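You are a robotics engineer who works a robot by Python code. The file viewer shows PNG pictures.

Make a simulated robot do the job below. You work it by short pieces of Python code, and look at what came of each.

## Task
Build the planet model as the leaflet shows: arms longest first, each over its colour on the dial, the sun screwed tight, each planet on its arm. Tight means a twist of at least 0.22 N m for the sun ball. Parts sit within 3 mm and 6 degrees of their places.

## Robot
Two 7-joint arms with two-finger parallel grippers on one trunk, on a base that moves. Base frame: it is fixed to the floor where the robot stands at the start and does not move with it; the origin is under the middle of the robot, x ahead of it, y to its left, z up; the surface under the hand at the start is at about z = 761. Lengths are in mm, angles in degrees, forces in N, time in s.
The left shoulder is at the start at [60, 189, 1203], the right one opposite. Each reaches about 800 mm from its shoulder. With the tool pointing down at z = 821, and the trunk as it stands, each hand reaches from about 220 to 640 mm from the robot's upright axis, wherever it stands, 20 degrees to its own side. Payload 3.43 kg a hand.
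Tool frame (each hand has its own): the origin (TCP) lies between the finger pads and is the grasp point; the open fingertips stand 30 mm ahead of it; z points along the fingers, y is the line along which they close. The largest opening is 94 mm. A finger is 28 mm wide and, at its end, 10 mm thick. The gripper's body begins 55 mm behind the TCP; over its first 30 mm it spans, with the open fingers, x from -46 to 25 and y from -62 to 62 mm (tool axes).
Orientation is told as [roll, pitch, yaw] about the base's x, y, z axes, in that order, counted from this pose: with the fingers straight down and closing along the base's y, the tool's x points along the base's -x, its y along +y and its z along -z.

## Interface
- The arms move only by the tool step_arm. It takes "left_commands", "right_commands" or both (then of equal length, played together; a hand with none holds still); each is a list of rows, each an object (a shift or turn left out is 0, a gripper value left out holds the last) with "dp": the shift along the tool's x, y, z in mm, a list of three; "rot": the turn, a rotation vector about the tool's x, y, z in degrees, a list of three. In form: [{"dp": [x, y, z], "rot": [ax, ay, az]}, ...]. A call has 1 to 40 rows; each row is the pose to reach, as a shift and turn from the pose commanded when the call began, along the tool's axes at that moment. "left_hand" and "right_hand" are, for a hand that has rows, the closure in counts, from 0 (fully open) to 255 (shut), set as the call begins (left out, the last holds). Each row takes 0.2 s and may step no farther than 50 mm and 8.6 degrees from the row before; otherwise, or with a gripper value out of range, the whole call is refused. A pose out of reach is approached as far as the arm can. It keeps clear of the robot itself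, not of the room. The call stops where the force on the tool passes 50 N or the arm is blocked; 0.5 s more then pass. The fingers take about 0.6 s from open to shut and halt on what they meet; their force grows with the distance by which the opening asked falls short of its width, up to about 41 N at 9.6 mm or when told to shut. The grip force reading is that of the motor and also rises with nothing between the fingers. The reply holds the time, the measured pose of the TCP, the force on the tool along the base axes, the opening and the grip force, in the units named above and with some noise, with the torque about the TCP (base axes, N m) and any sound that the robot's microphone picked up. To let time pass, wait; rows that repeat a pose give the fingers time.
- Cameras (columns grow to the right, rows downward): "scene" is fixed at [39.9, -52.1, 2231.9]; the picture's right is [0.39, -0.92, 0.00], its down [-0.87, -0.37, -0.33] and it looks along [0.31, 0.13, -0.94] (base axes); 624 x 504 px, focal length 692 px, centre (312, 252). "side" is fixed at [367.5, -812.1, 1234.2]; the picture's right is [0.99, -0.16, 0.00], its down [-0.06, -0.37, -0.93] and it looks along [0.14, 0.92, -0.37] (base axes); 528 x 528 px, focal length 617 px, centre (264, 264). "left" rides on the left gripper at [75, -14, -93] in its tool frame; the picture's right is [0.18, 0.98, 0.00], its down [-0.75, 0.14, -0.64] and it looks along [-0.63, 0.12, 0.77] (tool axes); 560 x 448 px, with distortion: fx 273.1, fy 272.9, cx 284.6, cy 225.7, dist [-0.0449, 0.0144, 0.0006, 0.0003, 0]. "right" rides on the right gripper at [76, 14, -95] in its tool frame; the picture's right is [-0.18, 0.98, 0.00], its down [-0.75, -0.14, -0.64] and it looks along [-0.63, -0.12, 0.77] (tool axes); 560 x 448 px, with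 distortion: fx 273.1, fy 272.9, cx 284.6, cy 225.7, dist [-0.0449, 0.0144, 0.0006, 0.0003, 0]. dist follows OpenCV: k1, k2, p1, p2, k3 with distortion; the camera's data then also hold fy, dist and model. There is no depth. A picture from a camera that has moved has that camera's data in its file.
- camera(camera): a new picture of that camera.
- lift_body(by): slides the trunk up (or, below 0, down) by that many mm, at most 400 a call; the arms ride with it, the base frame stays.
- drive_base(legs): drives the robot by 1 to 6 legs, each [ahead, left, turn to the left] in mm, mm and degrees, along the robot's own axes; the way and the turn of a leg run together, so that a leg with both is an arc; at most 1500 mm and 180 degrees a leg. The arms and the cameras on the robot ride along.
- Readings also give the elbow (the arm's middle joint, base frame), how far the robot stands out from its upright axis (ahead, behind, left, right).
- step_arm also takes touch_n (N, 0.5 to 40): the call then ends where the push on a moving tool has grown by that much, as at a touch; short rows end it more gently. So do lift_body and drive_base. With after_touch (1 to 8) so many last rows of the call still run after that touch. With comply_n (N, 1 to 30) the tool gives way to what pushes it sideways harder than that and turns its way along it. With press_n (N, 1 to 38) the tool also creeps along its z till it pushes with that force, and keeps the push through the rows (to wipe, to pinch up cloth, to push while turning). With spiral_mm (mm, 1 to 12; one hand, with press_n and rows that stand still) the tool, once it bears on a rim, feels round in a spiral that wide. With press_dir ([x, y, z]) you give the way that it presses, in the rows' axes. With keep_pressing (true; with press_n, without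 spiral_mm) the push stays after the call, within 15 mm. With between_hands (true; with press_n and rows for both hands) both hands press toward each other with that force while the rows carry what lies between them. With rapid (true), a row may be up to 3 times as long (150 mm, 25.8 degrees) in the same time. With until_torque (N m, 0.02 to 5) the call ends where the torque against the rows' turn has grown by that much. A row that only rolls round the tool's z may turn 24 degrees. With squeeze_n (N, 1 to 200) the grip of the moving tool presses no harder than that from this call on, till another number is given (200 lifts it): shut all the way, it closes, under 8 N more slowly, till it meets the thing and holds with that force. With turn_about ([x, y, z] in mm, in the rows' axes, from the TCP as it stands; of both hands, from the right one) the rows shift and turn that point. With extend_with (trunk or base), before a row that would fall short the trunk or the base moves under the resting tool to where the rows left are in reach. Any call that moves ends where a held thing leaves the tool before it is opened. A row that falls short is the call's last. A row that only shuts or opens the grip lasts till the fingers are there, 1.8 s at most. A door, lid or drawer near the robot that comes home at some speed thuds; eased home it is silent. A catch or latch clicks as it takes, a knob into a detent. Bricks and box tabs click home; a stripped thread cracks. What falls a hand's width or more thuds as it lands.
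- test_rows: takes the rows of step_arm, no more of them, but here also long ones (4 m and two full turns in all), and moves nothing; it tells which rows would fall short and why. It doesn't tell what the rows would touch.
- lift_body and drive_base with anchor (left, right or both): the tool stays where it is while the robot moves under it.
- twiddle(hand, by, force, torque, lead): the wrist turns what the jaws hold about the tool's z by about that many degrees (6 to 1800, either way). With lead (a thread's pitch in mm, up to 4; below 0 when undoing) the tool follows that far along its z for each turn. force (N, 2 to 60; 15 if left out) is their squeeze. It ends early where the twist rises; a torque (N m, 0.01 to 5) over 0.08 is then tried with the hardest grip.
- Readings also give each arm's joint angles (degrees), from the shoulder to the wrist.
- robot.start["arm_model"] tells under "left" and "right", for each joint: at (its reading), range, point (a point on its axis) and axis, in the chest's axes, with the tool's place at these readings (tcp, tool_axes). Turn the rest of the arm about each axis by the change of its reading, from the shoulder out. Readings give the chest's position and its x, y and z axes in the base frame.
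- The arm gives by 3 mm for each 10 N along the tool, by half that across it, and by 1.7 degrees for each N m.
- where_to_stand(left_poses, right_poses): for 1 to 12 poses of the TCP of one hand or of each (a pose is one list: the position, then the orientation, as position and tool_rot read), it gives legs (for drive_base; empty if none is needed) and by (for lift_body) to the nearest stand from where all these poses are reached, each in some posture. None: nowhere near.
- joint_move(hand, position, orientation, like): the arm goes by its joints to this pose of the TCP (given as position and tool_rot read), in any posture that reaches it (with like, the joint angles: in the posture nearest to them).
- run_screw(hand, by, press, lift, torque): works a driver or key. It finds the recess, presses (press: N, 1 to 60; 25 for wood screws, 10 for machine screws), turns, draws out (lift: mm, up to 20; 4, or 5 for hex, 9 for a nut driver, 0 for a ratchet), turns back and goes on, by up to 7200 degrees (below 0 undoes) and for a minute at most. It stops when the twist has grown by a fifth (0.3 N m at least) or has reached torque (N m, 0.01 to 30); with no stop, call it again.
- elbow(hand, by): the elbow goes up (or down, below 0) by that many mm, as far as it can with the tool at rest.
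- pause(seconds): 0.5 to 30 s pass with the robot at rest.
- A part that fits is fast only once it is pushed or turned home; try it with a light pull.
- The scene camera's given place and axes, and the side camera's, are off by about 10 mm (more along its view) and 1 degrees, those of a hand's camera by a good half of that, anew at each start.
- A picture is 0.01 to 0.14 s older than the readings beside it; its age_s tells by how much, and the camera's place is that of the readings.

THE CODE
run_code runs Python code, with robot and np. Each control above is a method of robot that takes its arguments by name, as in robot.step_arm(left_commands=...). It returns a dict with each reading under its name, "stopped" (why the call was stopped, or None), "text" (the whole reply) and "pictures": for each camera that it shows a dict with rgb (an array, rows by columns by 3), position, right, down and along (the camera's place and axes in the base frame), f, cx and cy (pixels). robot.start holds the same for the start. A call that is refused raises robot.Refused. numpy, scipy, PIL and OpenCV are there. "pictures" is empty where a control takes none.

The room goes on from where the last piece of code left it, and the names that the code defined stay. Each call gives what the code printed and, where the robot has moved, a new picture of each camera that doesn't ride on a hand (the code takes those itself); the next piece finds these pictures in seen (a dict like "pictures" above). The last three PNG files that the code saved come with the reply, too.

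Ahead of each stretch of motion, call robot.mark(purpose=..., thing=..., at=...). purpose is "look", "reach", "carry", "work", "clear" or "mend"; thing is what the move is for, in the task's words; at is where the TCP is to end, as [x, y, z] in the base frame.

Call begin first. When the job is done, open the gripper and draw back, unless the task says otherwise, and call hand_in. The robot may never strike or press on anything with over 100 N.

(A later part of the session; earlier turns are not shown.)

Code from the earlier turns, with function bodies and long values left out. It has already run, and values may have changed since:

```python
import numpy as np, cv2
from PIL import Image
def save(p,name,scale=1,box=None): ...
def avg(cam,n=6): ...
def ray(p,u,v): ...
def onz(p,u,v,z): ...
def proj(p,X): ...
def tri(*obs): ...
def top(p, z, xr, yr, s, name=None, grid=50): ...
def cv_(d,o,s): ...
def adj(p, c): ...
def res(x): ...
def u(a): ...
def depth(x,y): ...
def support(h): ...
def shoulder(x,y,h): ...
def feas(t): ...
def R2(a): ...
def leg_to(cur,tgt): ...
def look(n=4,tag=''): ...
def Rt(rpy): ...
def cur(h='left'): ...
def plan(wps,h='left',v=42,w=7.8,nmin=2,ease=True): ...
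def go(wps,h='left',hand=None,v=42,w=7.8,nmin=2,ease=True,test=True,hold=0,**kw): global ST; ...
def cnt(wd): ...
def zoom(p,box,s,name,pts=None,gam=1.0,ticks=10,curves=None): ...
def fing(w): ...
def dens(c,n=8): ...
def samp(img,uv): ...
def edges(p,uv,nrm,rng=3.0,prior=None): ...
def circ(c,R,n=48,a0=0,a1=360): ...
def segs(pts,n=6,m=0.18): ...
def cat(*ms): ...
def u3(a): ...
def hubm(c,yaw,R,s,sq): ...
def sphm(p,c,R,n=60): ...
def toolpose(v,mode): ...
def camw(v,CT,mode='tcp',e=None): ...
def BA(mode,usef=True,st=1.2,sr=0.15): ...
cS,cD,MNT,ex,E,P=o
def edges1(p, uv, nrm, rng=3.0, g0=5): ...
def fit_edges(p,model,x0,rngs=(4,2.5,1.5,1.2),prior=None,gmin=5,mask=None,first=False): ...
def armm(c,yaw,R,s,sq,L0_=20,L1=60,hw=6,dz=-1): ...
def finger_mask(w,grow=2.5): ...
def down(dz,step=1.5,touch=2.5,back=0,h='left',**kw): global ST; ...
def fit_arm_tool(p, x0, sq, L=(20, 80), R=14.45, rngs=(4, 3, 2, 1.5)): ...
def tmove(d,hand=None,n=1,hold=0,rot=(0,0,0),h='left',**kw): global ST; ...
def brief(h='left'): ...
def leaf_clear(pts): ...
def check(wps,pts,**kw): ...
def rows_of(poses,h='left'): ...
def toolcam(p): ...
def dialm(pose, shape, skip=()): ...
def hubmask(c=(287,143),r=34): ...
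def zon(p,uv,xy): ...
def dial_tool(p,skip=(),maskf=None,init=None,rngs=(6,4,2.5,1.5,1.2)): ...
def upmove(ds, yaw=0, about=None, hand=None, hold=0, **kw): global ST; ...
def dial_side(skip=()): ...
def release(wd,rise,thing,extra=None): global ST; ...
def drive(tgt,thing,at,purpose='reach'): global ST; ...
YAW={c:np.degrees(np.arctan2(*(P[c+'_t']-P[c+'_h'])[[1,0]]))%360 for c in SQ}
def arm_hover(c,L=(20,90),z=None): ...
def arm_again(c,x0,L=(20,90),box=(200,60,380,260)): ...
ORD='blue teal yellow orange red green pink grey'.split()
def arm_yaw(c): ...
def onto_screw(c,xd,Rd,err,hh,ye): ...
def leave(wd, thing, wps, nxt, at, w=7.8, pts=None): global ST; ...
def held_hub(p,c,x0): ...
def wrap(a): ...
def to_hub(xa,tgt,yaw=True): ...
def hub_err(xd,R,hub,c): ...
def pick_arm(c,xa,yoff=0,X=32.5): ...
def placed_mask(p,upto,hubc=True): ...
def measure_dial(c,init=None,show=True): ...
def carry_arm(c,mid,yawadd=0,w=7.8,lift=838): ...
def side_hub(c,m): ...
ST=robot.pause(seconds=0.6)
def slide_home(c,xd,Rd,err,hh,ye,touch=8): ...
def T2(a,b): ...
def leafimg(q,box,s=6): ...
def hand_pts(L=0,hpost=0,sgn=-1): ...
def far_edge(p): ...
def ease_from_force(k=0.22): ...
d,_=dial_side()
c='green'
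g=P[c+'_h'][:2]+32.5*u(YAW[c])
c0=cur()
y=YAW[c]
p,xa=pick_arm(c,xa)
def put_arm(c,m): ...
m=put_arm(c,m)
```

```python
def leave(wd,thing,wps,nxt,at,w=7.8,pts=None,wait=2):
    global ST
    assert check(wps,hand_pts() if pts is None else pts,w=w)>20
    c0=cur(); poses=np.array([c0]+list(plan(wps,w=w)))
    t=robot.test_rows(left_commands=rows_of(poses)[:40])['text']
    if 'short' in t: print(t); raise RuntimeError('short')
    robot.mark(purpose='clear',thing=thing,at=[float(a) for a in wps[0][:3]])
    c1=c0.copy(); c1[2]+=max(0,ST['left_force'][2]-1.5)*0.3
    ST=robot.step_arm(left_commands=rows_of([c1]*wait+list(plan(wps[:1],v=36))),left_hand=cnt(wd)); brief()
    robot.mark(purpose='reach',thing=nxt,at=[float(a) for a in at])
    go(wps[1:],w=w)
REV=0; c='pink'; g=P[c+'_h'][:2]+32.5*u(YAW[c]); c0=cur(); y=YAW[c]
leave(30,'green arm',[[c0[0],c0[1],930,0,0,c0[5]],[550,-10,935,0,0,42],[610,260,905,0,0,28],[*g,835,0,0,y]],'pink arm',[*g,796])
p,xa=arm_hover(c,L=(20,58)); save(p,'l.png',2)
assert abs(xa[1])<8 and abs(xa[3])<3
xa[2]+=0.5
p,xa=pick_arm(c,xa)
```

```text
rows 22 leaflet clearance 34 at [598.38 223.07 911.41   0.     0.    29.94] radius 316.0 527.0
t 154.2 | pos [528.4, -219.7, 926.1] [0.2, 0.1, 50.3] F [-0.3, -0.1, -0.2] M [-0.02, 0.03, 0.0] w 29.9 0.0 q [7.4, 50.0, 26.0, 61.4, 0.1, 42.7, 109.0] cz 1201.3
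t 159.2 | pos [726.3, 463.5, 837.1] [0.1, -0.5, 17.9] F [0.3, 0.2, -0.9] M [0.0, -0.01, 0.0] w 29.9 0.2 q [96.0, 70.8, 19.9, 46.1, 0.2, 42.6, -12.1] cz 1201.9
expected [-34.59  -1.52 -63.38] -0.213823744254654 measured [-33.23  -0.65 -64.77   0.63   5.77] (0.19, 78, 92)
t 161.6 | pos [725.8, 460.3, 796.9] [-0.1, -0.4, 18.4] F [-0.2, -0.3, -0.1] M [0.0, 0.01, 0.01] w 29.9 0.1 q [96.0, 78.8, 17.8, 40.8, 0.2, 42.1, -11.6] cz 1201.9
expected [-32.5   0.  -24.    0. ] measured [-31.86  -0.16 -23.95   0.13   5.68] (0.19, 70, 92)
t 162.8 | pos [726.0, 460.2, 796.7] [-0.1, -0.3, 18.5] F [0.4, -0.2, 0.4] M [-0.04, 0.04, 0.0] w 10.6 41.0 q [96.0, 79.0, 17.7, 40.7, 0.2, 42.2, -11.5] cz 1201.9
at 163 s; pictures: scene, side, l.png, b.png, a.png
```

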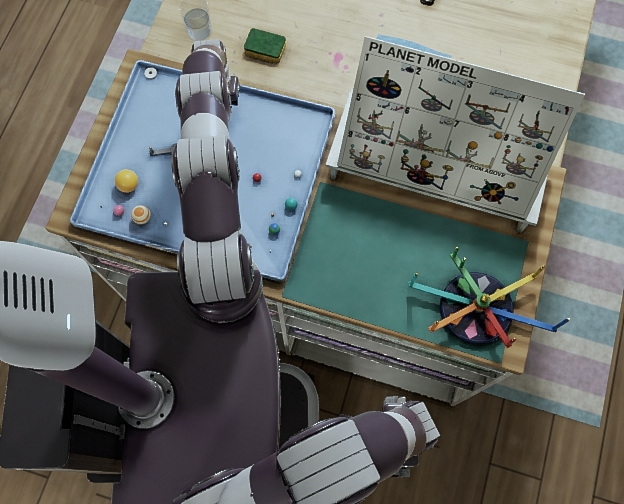

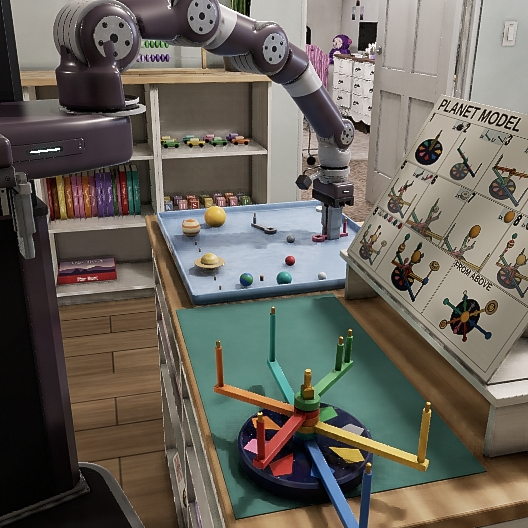

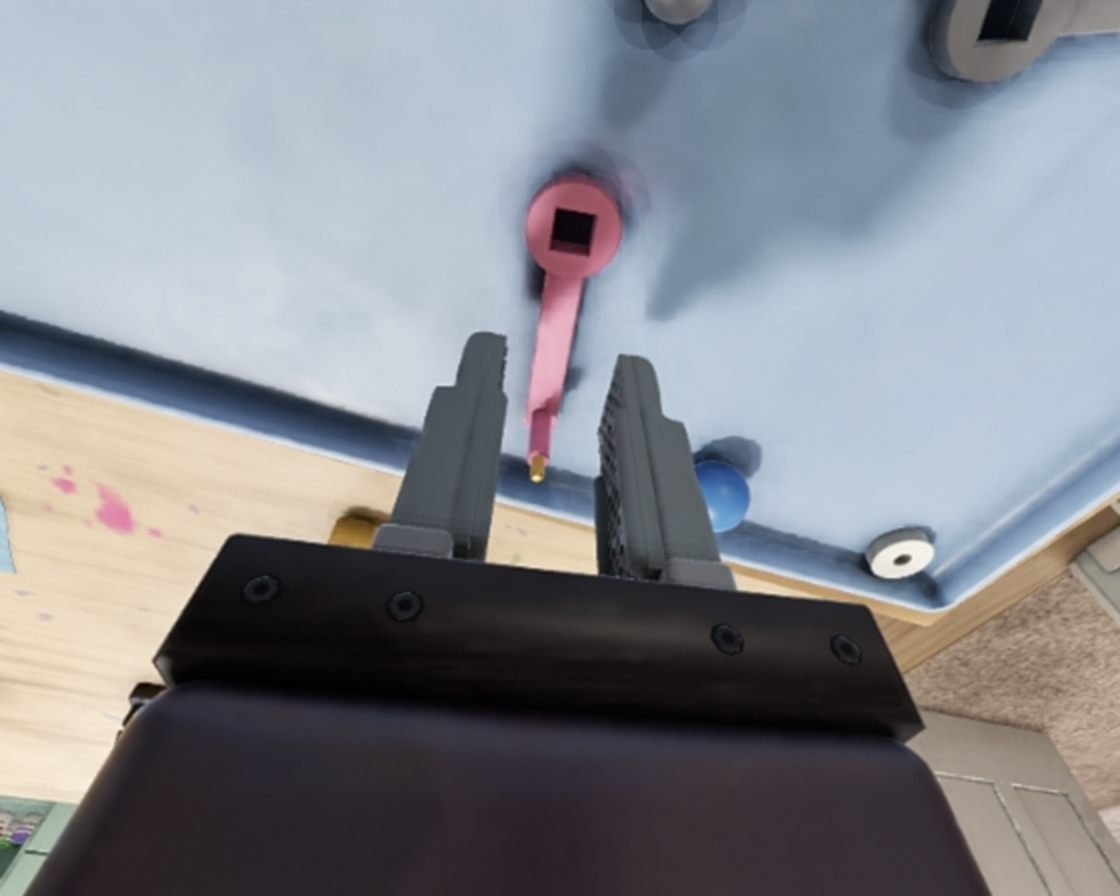

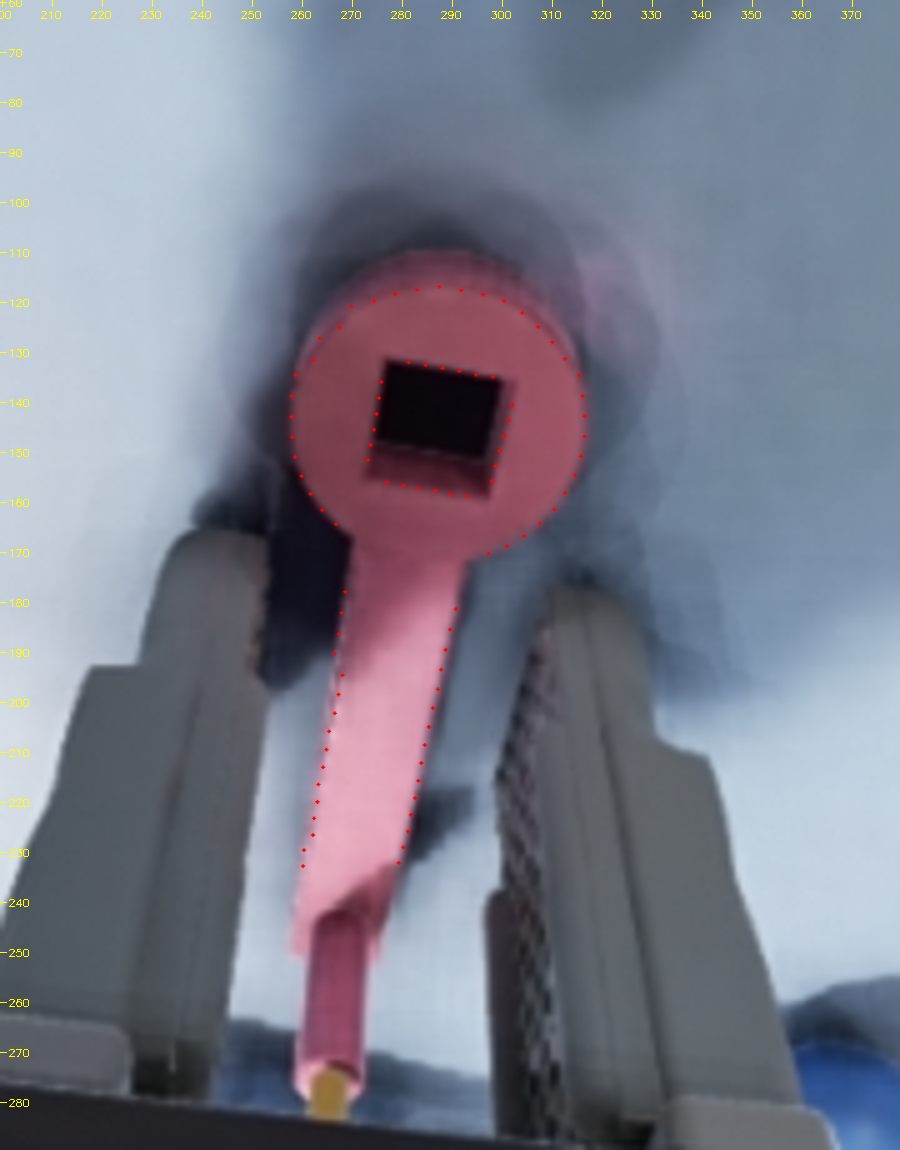

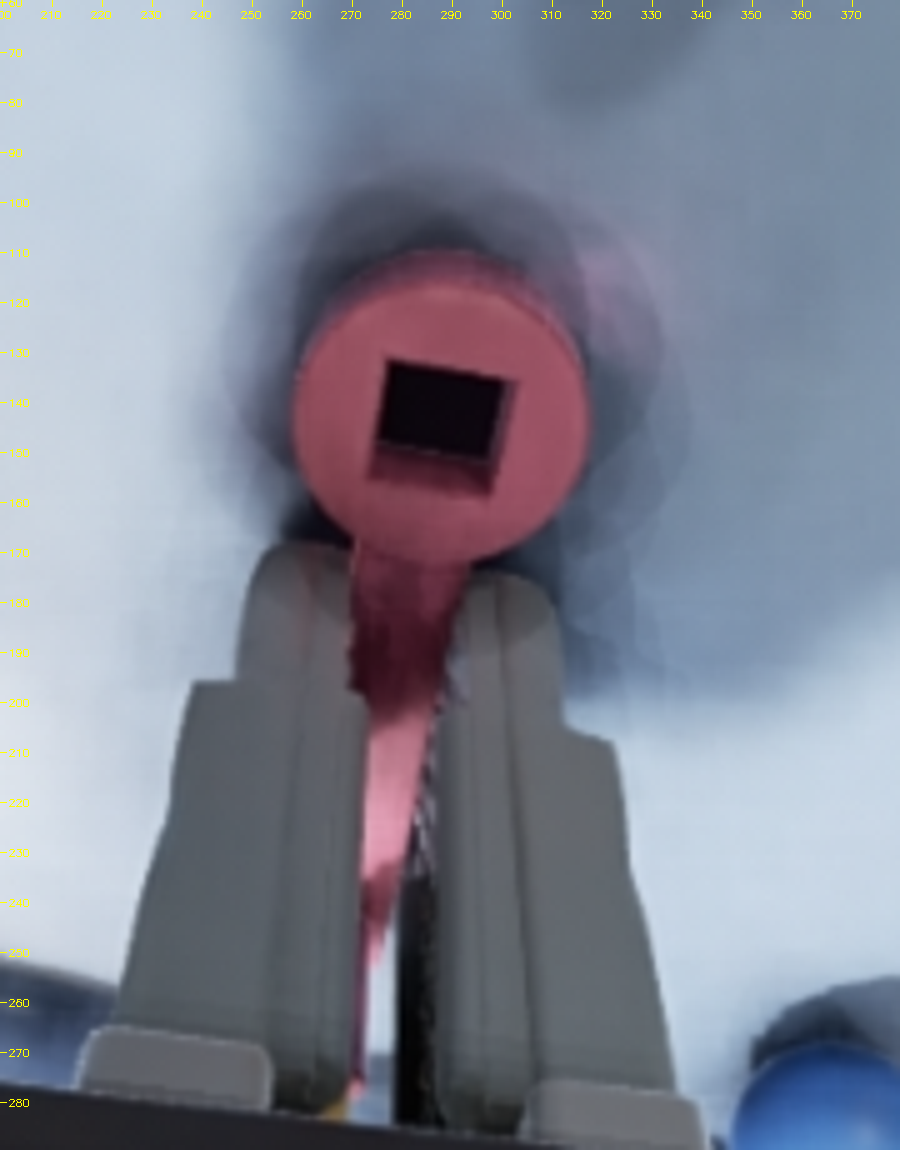

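```python
def put_arm(c,m):
    assert np.linalg.norm(m[3])<9 and abs(m[5])<2
    m=list(m); n=np.linalg.norm(m[3]); m[3]=m[3]*max(0.7,1-1.2/max(n,1e-3))
    m=onto_screw(c,*m[1:]); Image.open('a.png').save('b.png')
    assert np.linalg.norm(m[3])<2.8
    for i in range(2):
        m=list(slide_home(c,*m[1:],touch=10))
        if m[4]<9*(ORD.index(c)+1)+1.5: break
        m[3]=ease_from_force()
    d,_=dial_side(); zoom(d,(200,300,440,528),4,'c.png'); return m
HUB=held_hub(p,c,[-32.1,0,-23.0])
m=carry_arm(c,[[660,410,900,0,0,-10],[545,200,940,0,0,-70],[500,-50,945,0,0,-135]],-360,lift=830)
m=put_arm(c,m)
```

```text
held hub [-31.85   0.08 -23.92] (0.15, 52, 60)
rows 28 leaflet clearance 76 at [572.74 273.25 933.87   0.     0.   -50.95] radius 271.0 526.0
t 169.0 | pos [476.0, -248.7, 924.2] [-0.1, 0.2, -174.6] F [0.3, -0.3, -1.0] M [0.0, 0.01, 0.01] w 10.6 40.9 q [0.3, 51.0, 24.7, 62.2, -0.3, 42.1, -108.4] cz 1200.7
dial in tool [ -32.48    0.17 -142.94    0.16   -0.24  179.99] (0.1, 73, 224) tilt by reading 0.1 -0.2
hub top over dial 119.0 move needed (tool-up frame) [-1.12 -0.25] yaw -0.01
t 171.3 | pos [475.3, -249.1, 889.0] [-0.1, 0.2, -174.6] F [0.9, 0.8, -0.2] M [0.03, 0.0, -0.03] w 10.6 41.5 q [0.3, 56.1, 24.9, 59.2, -0.3, 39.7, -108.4] cz 1200.7
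dial in tool [ -32.48   -0.42 -107.17    0.15   -0.24  179.91] (0.11, 70, 224) tilt by reading 0.1 -0.2
hub top over dial 83.2 move needed (tool-up frame) [-0.97 -0.72] yaw -0.09
t 173.1 | pos [476.1, -247.8, 879.6] [-0.1, 0.1, -174.6] F [-3.9, -2.2, -1.1] M [-0.05, 0.11, -0.06] w 10.6 41.1 q [0.6, 57.1, 25.1, 58.8, 0.0, 39.0, -109.0] cz 1200.6
  >> ["stopped in row 6 (left hand): the force on the tool changed by as much as was asked; the commanded pose now lies on the row's line, as far along as the tool got"]
dial in tool [-32.58   0.58 -99.12   0.15  -0.17 180.05] (0.09, 81, 224) tilt by reading 0.1 -0.1
hub top over dial 75.2 move needed (tool-up frame) [-0.95  0.3 ] yaw 0.05
t 175.2 | pos [476.1, -247.7, 865.9] [-0.1, 0.2, -174.5] F [-2.4, 0.3, 6.4] M [0.03, -0.13, 0.02] w 10.6 40.8 q [0.4, 59.6, 24.9, 57.2, -0.3, 38.3, -108.6] cz 1200.9
dial in tool [-32.44   0.47 -85.35   0.14  -0.27 179.99] (0.1, 75, 224) tilt by reading 0.1 -0.2
hub top over dial 61.4 move needed (tool-up frame) [-0.88  0.24] yaw -0.01
dial by side cam [ 509.53 -246.66    5.53] (0.15, 166, 224)
at 175 s; pictures: scene, side, b.png, a.png, c.png
```

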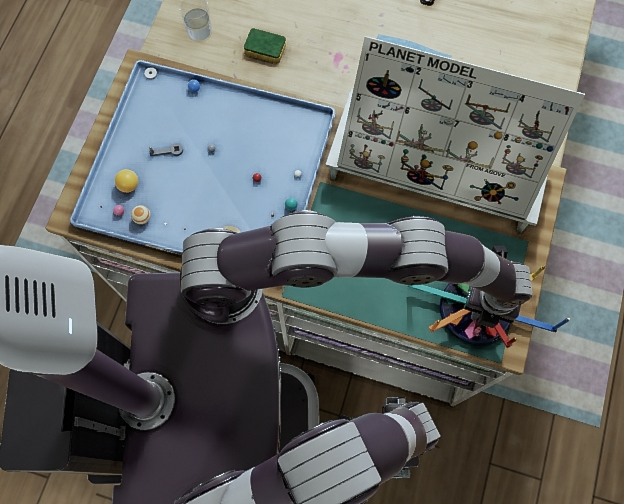

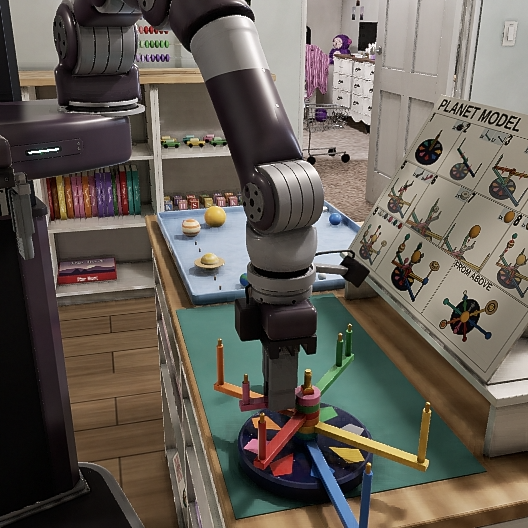

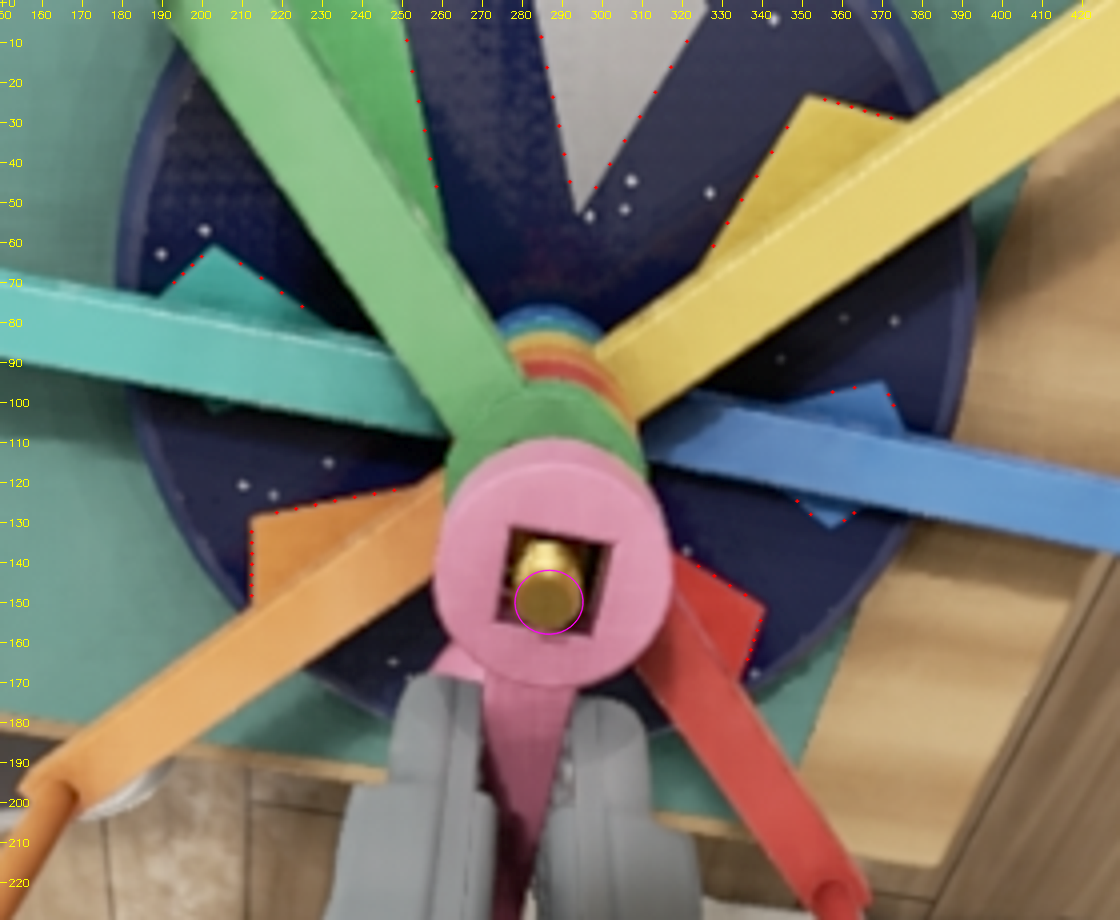

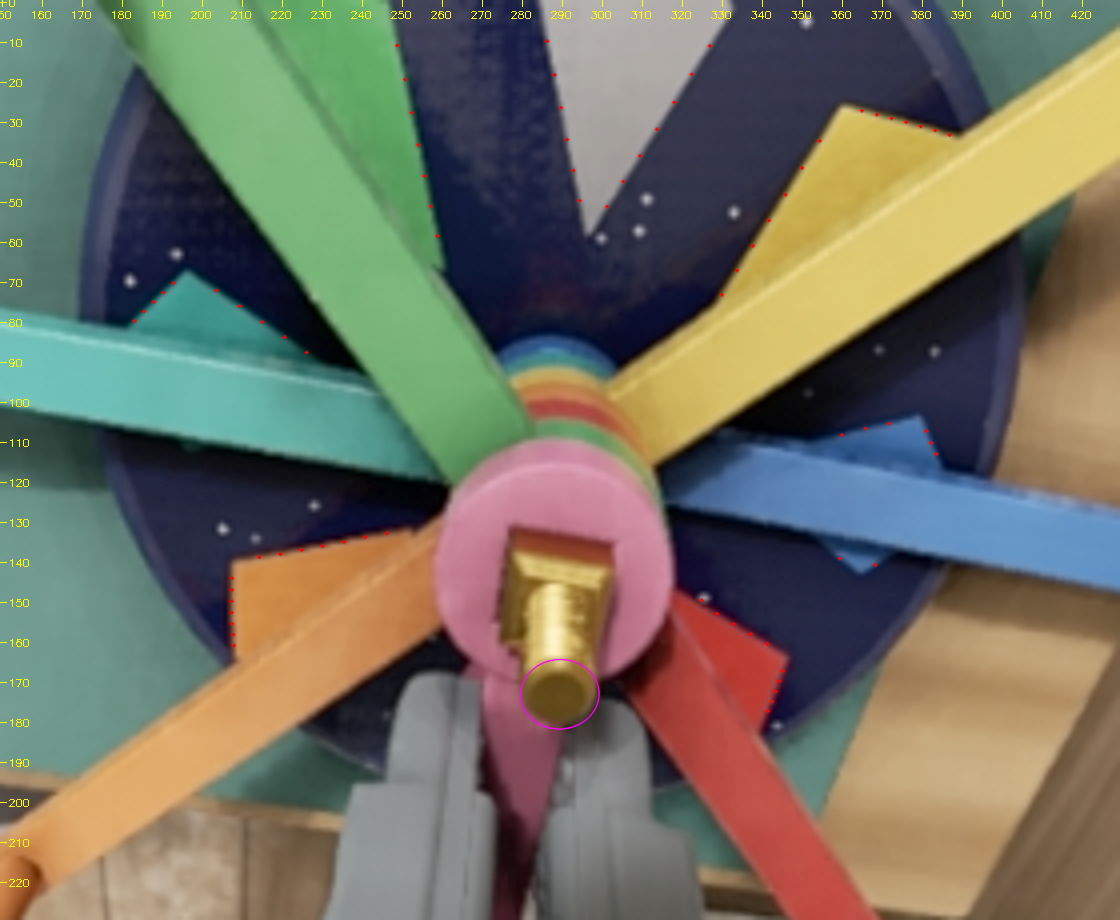

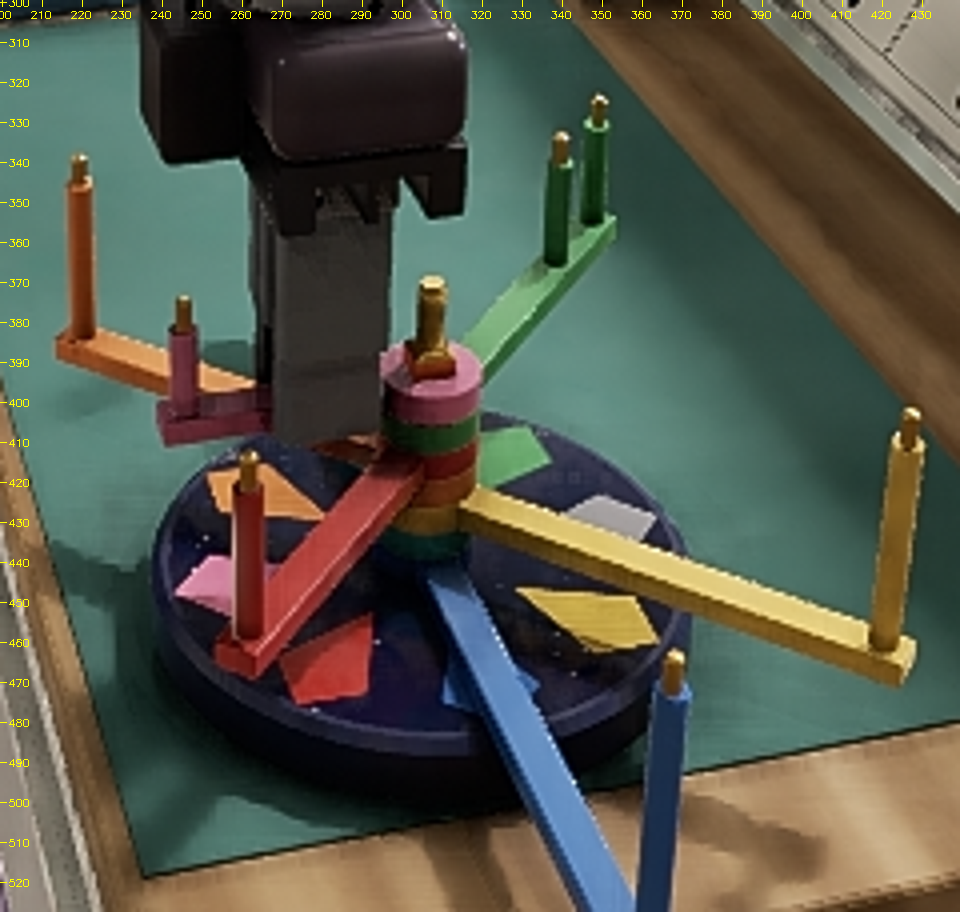

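```python
REV=1; c='grey'; g=P[c+'_h'][:2]+32*u(YAW[c]); c0=cur(); y=YAW[c]-180; print(c0)
leave(30,'pink arm',[[c0[0],c0[1],930,0,0,c0[5]],[505,-20,935,0,0,-135],[545,300,900,0,0,-85],[*g,835,0,0,y]],'grey arm',[*g,796])
p,xa=arm_hover(c,L=(18,46)); save(p,'l.png',2)
assert abs(xa[1])<8 and abs(wrap(xa[3]-180))<3
xa[0]-=0.8; xa[2]+=0.9
p,xa=pick_arm(c,xa)
```

```text
[ 476.1 -247.7  865.9   -0.1    0.2 -174.5]
rows 23 leaflet clearance 79 at [535.31 224.93 911.83   0.     0.   -95.4 ] radius 264.0 496.0
t 176.9 | pos [476.7, -247.1, 929.2] [-0.2, -0.2, -174.5] F [0.2, 0.1, 1.2] M [-0.03, -0.02, 0.01] w 29.6 0.0 q [0.5, 50.0, 24.7, 62.9, 0.2, 42.5, -109.0] cz 1201.6
t 182.4 | pos [578.7, 546.8, 831.7] [-0.1, -0.3, -58.0] F [-0.5, 0.5, -0.1] M [0.02, -0.02, 0.01] w 29.6 0.1 q [114.7, 58.0, 30.7, 61.0, 0.5, 30.3, -106.9] cz 1201.4
expected [ 32.43   0.67 -58.43] -179.73135873266784 measured [  36.22   -0.12  -61.74 -180.08    5.93] (0.16, 78, 92)
t 184.8 | pos [581.7, 542.6, 796.6] [0.0, -0.3, -58.0] F [-0.2, -0.3, 1.0] M [0.0, 0.02, 0.0] w 29.6 0.1 q [114.1, 64.2, 30.3, 57.1, 0.5, 28.5, -106.3] cz 1201.4
  >> ["stopped in row 9 (left hand): the force on the tool changed by as much as was asked; the commanded pose now lies on the row's line, as far along as the tool got"]
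expected [ 32.5   0.  -24.  180. ] measured [ 30.68   1.05 -24.97 179.61   5.6 ] (0.16, 79, 92)
t 185.7 | pos [582.6, 543.0, 795.9] [0.0, -0.2, -57.9] F [-0.7, 0.7, 2.7] M [0.02, 0.01, -0.01] w 10.7 40.9 q [113.9, 64.4, 30.1, 56.8, 0.5, 28.6, -106.1] cz 1201.5
at 186 s; pictures: scene, side, l.png, b.png, a.png
```

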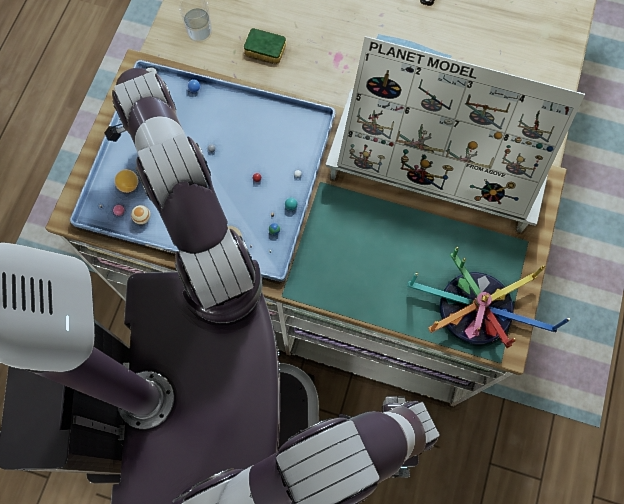

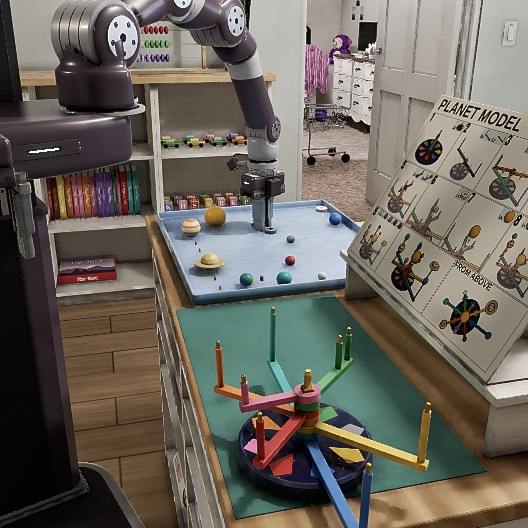

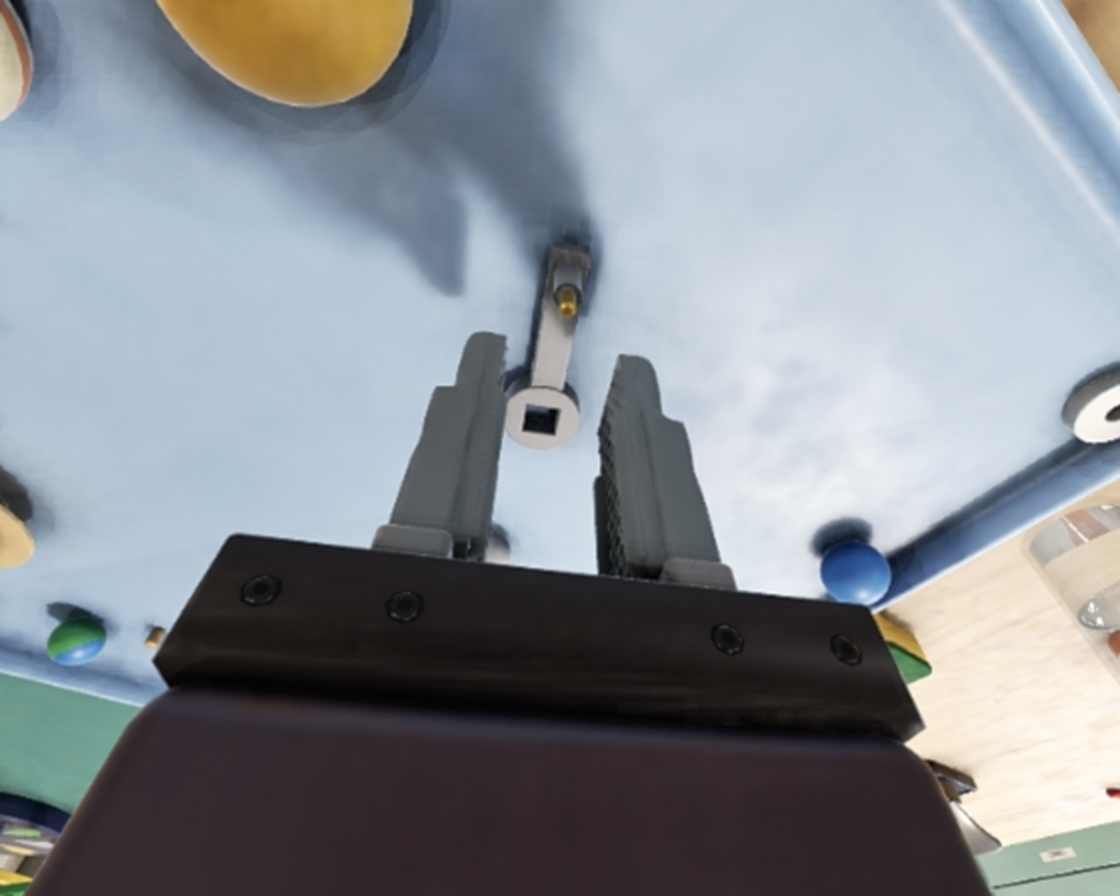

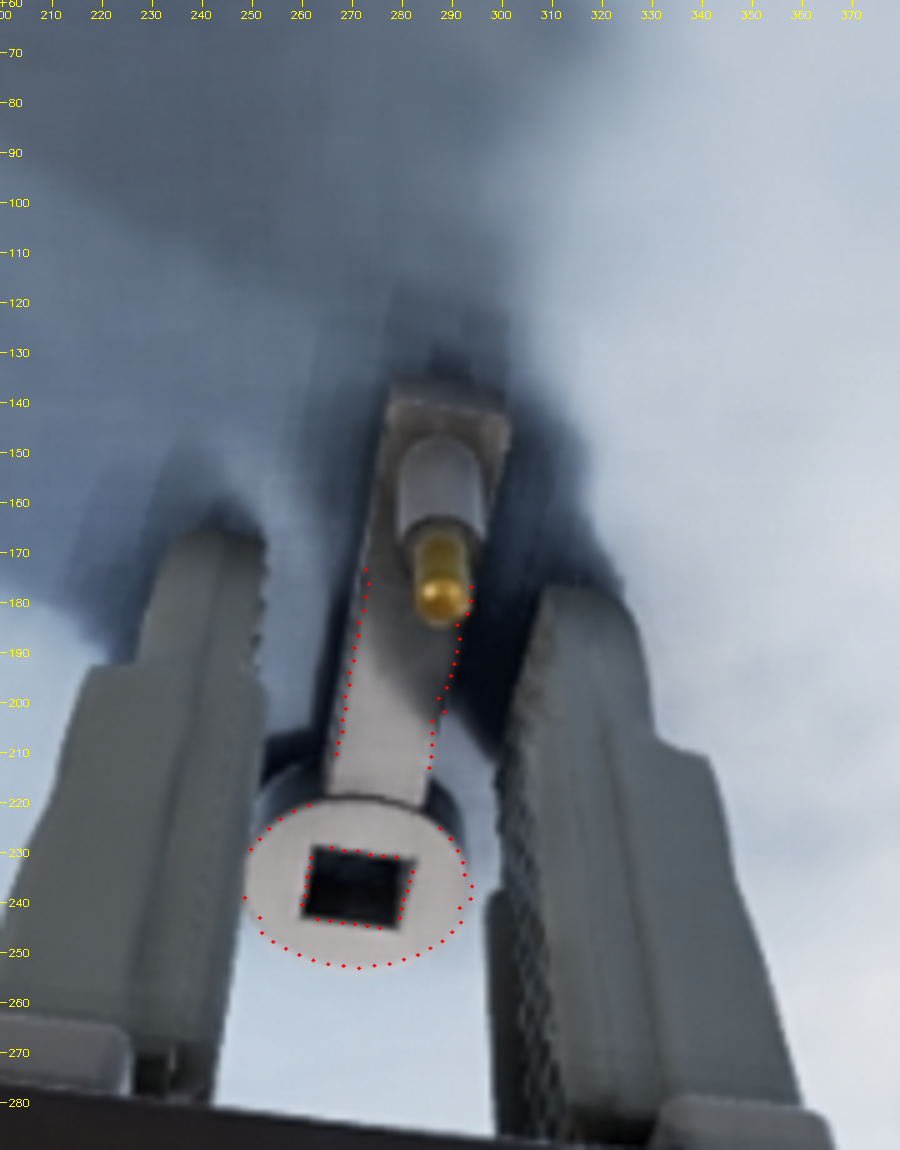

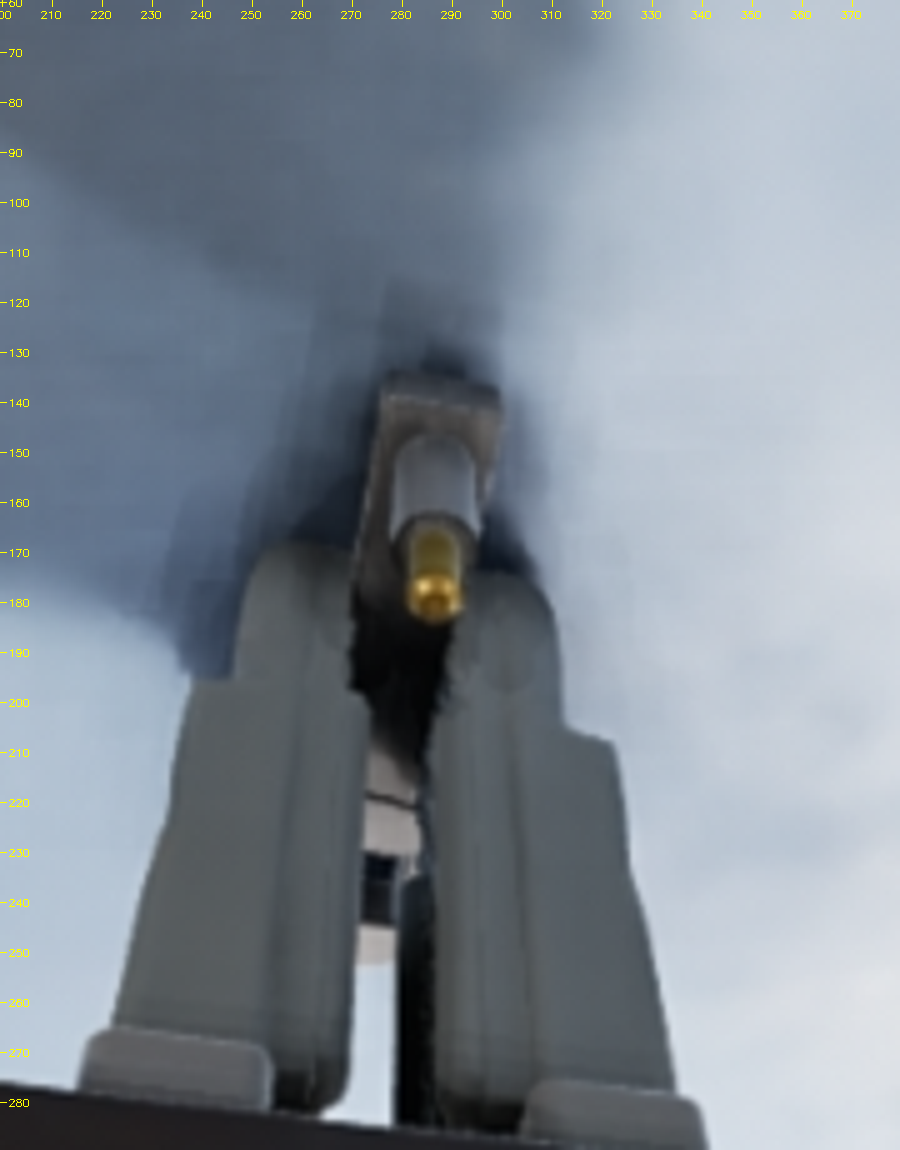

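```python
qq=toolcam(p)
e,g_=edges(p,np.array([[273.,252],[274,252],[275,252]]),np.array([[0,1.]]*3),4); e=e.mean(0); print(e,g_,onz(qq,*e,-22.2)[0]-14.45+1.4)
e1,_=edges(p,np.array([[275.,230.5]]),np.array([[0,1.]]),3); e2,_=edges(p,np.array([[275.,244]]),np.array([[0,1.]]),3)
print('hole centre',(onz(qq,*e1[0],-22.2)+onz(qq,*e2[0],-22.2))/2)
HUB=np.array([27.7,0,-22.2])
m=carry_arm(c,[[560,430,900,0,0,-75],[520,200,935,0,0,-105],[525,-40,945,0,0,-145]],-180,lift=830)
print(side_hub(c,m))
```

```text
[274.   252.45] [25.75 25.66 25.49] 28.183597393230155
hole centre [ 28.07   3.41 -22.2 ]
rows 23 leaflet clearance 97 at [522.54 243.9  931.52   0.     0.   -98.89] radius 253.0 521.0
t 191.3 | pos [537.2, -244.7, 924.3] [0.1, 0.0, -174.4] F [-1.2, 0.5, -0.1] M [-0.02, 0.04, 0.03] w 10.7 41.0 q [6.6, 56.9, 20.5, 55.5, 0.1, 46.9, -115.0] cz 1200.4
dial in tool [  26.96   -3.05 -143.12   -0.16    0.08  179.87] (0.07, 94, 224) tilt by reading -0.1 0.0
hub top over dial 120.9 move needed (tool-up frame) [-0.56 -2.71] yaw -0.13
side cam: move needed (world) [0.72 2.99] hand cam [0.29 2.76] (0.2, 55, 60)
[-1.   -2.91]
at 191 s; pictures: scene, side, a.png, c.png
```

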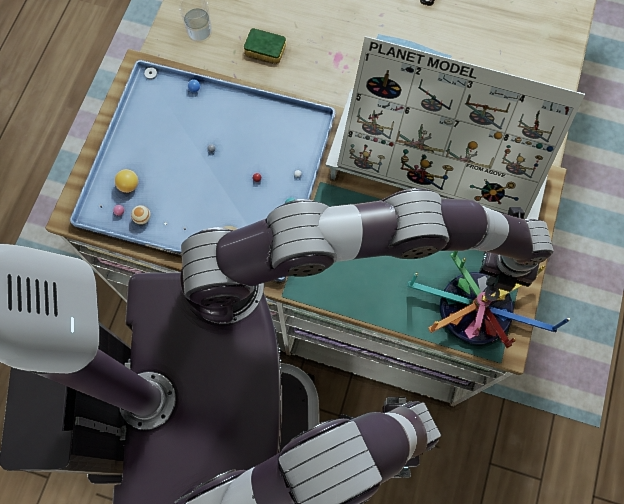

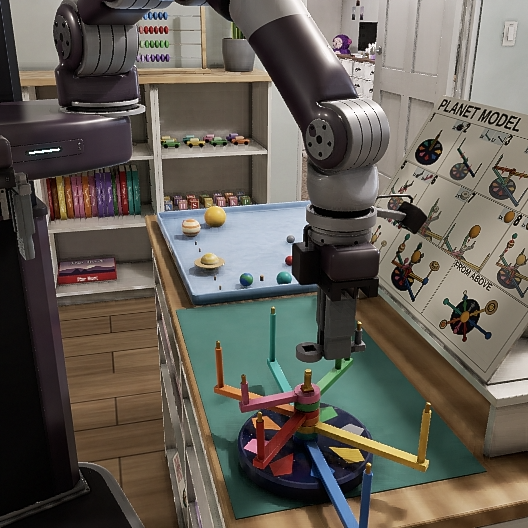

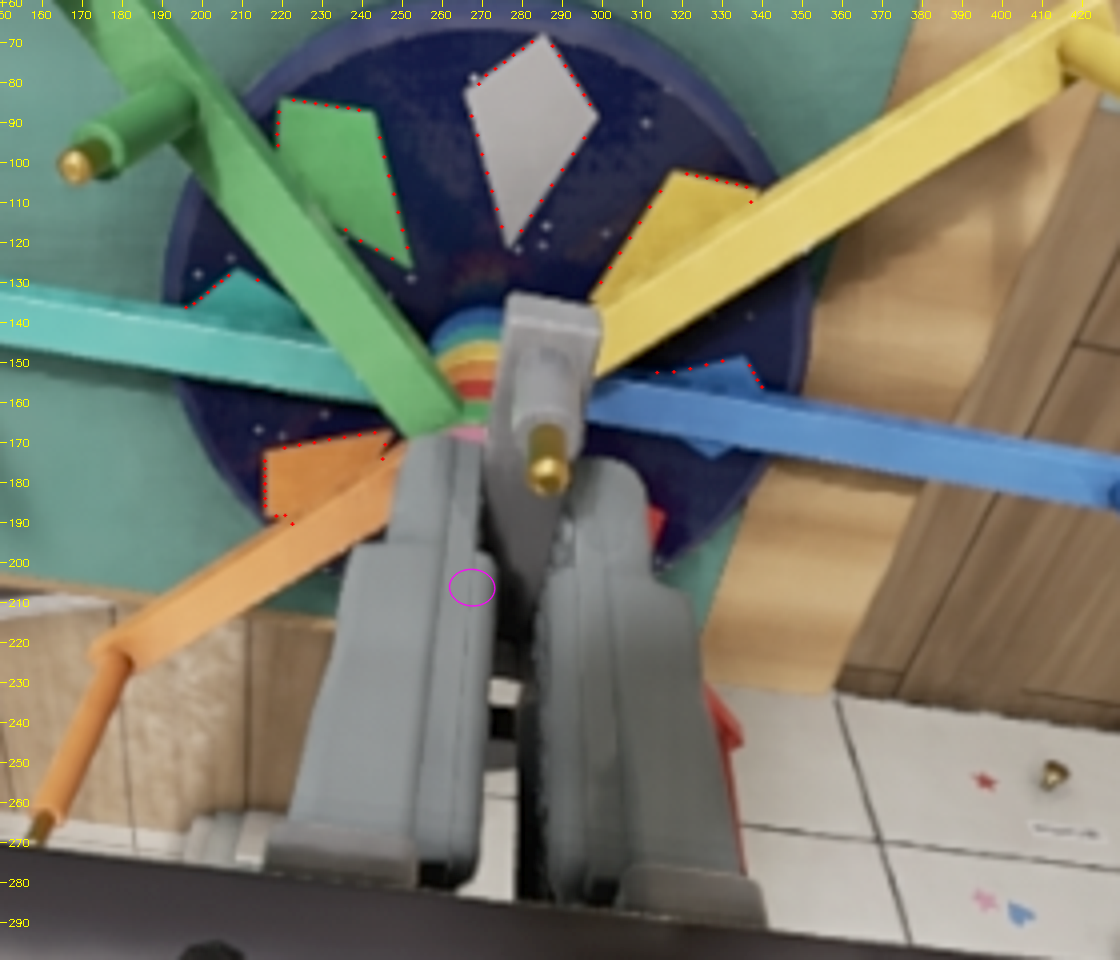

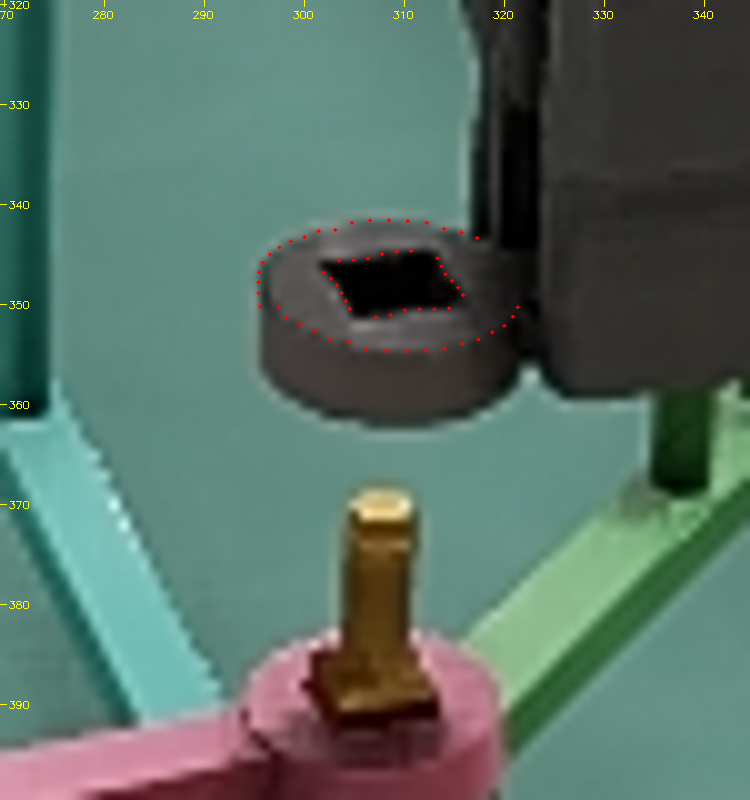

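```python
HUB=np.array([28.0,0,-22.2]); m=list(m); m[3]=np.array([-0.85,-2.8,0])
m=put_arm(c,m)
```

```text
t 193.5 | pos [536.6, -242.8, 884.5] [0.1, 0.0, -174.3] F [-0.8, 0.4, 0.4] M [0.04, -0.03, 0.01] w 10.7 41.1 q [6.8, 62.0, 20.9, 52.9, 0.1, 44.1, -115.2] cz 1200.4
dial in tool [  27.87   -0.38 -104.54   -0.17    0.02  179.81] (0.09, 90, 224) tilt by reading -0.1 0.0
hub top over dial 82.3 move needed (tool-up frame) [-0.1  -0.13] yaw -0.19
t 195.7 | pos [537.1, -243.0, 874.0] [0.1, -0.4, -174.8] F [-0.1, 1.6, 9.3] M [0.05, 0.28, -0.05] w 10.7 41.0 q [7.0, 64.2, 20.4, 51.3, 0.6, 44.1, -116.2] cz 1200.4
dial in tool [ 27.77  -0.13 -93.97  -0.13   0.44 180.37] (0.08, 90, 224) tilt by reading -0.1 0.4
hub top over dial 71.8 move needed (tool-up frame) [0.32 0.03] yaw 0.37
dial by side cam [ 509.5  -246.65    5.56] (0.17, 162, 224)
at 196 s; pictures: scene, side, b.png, a.png, c.png
```

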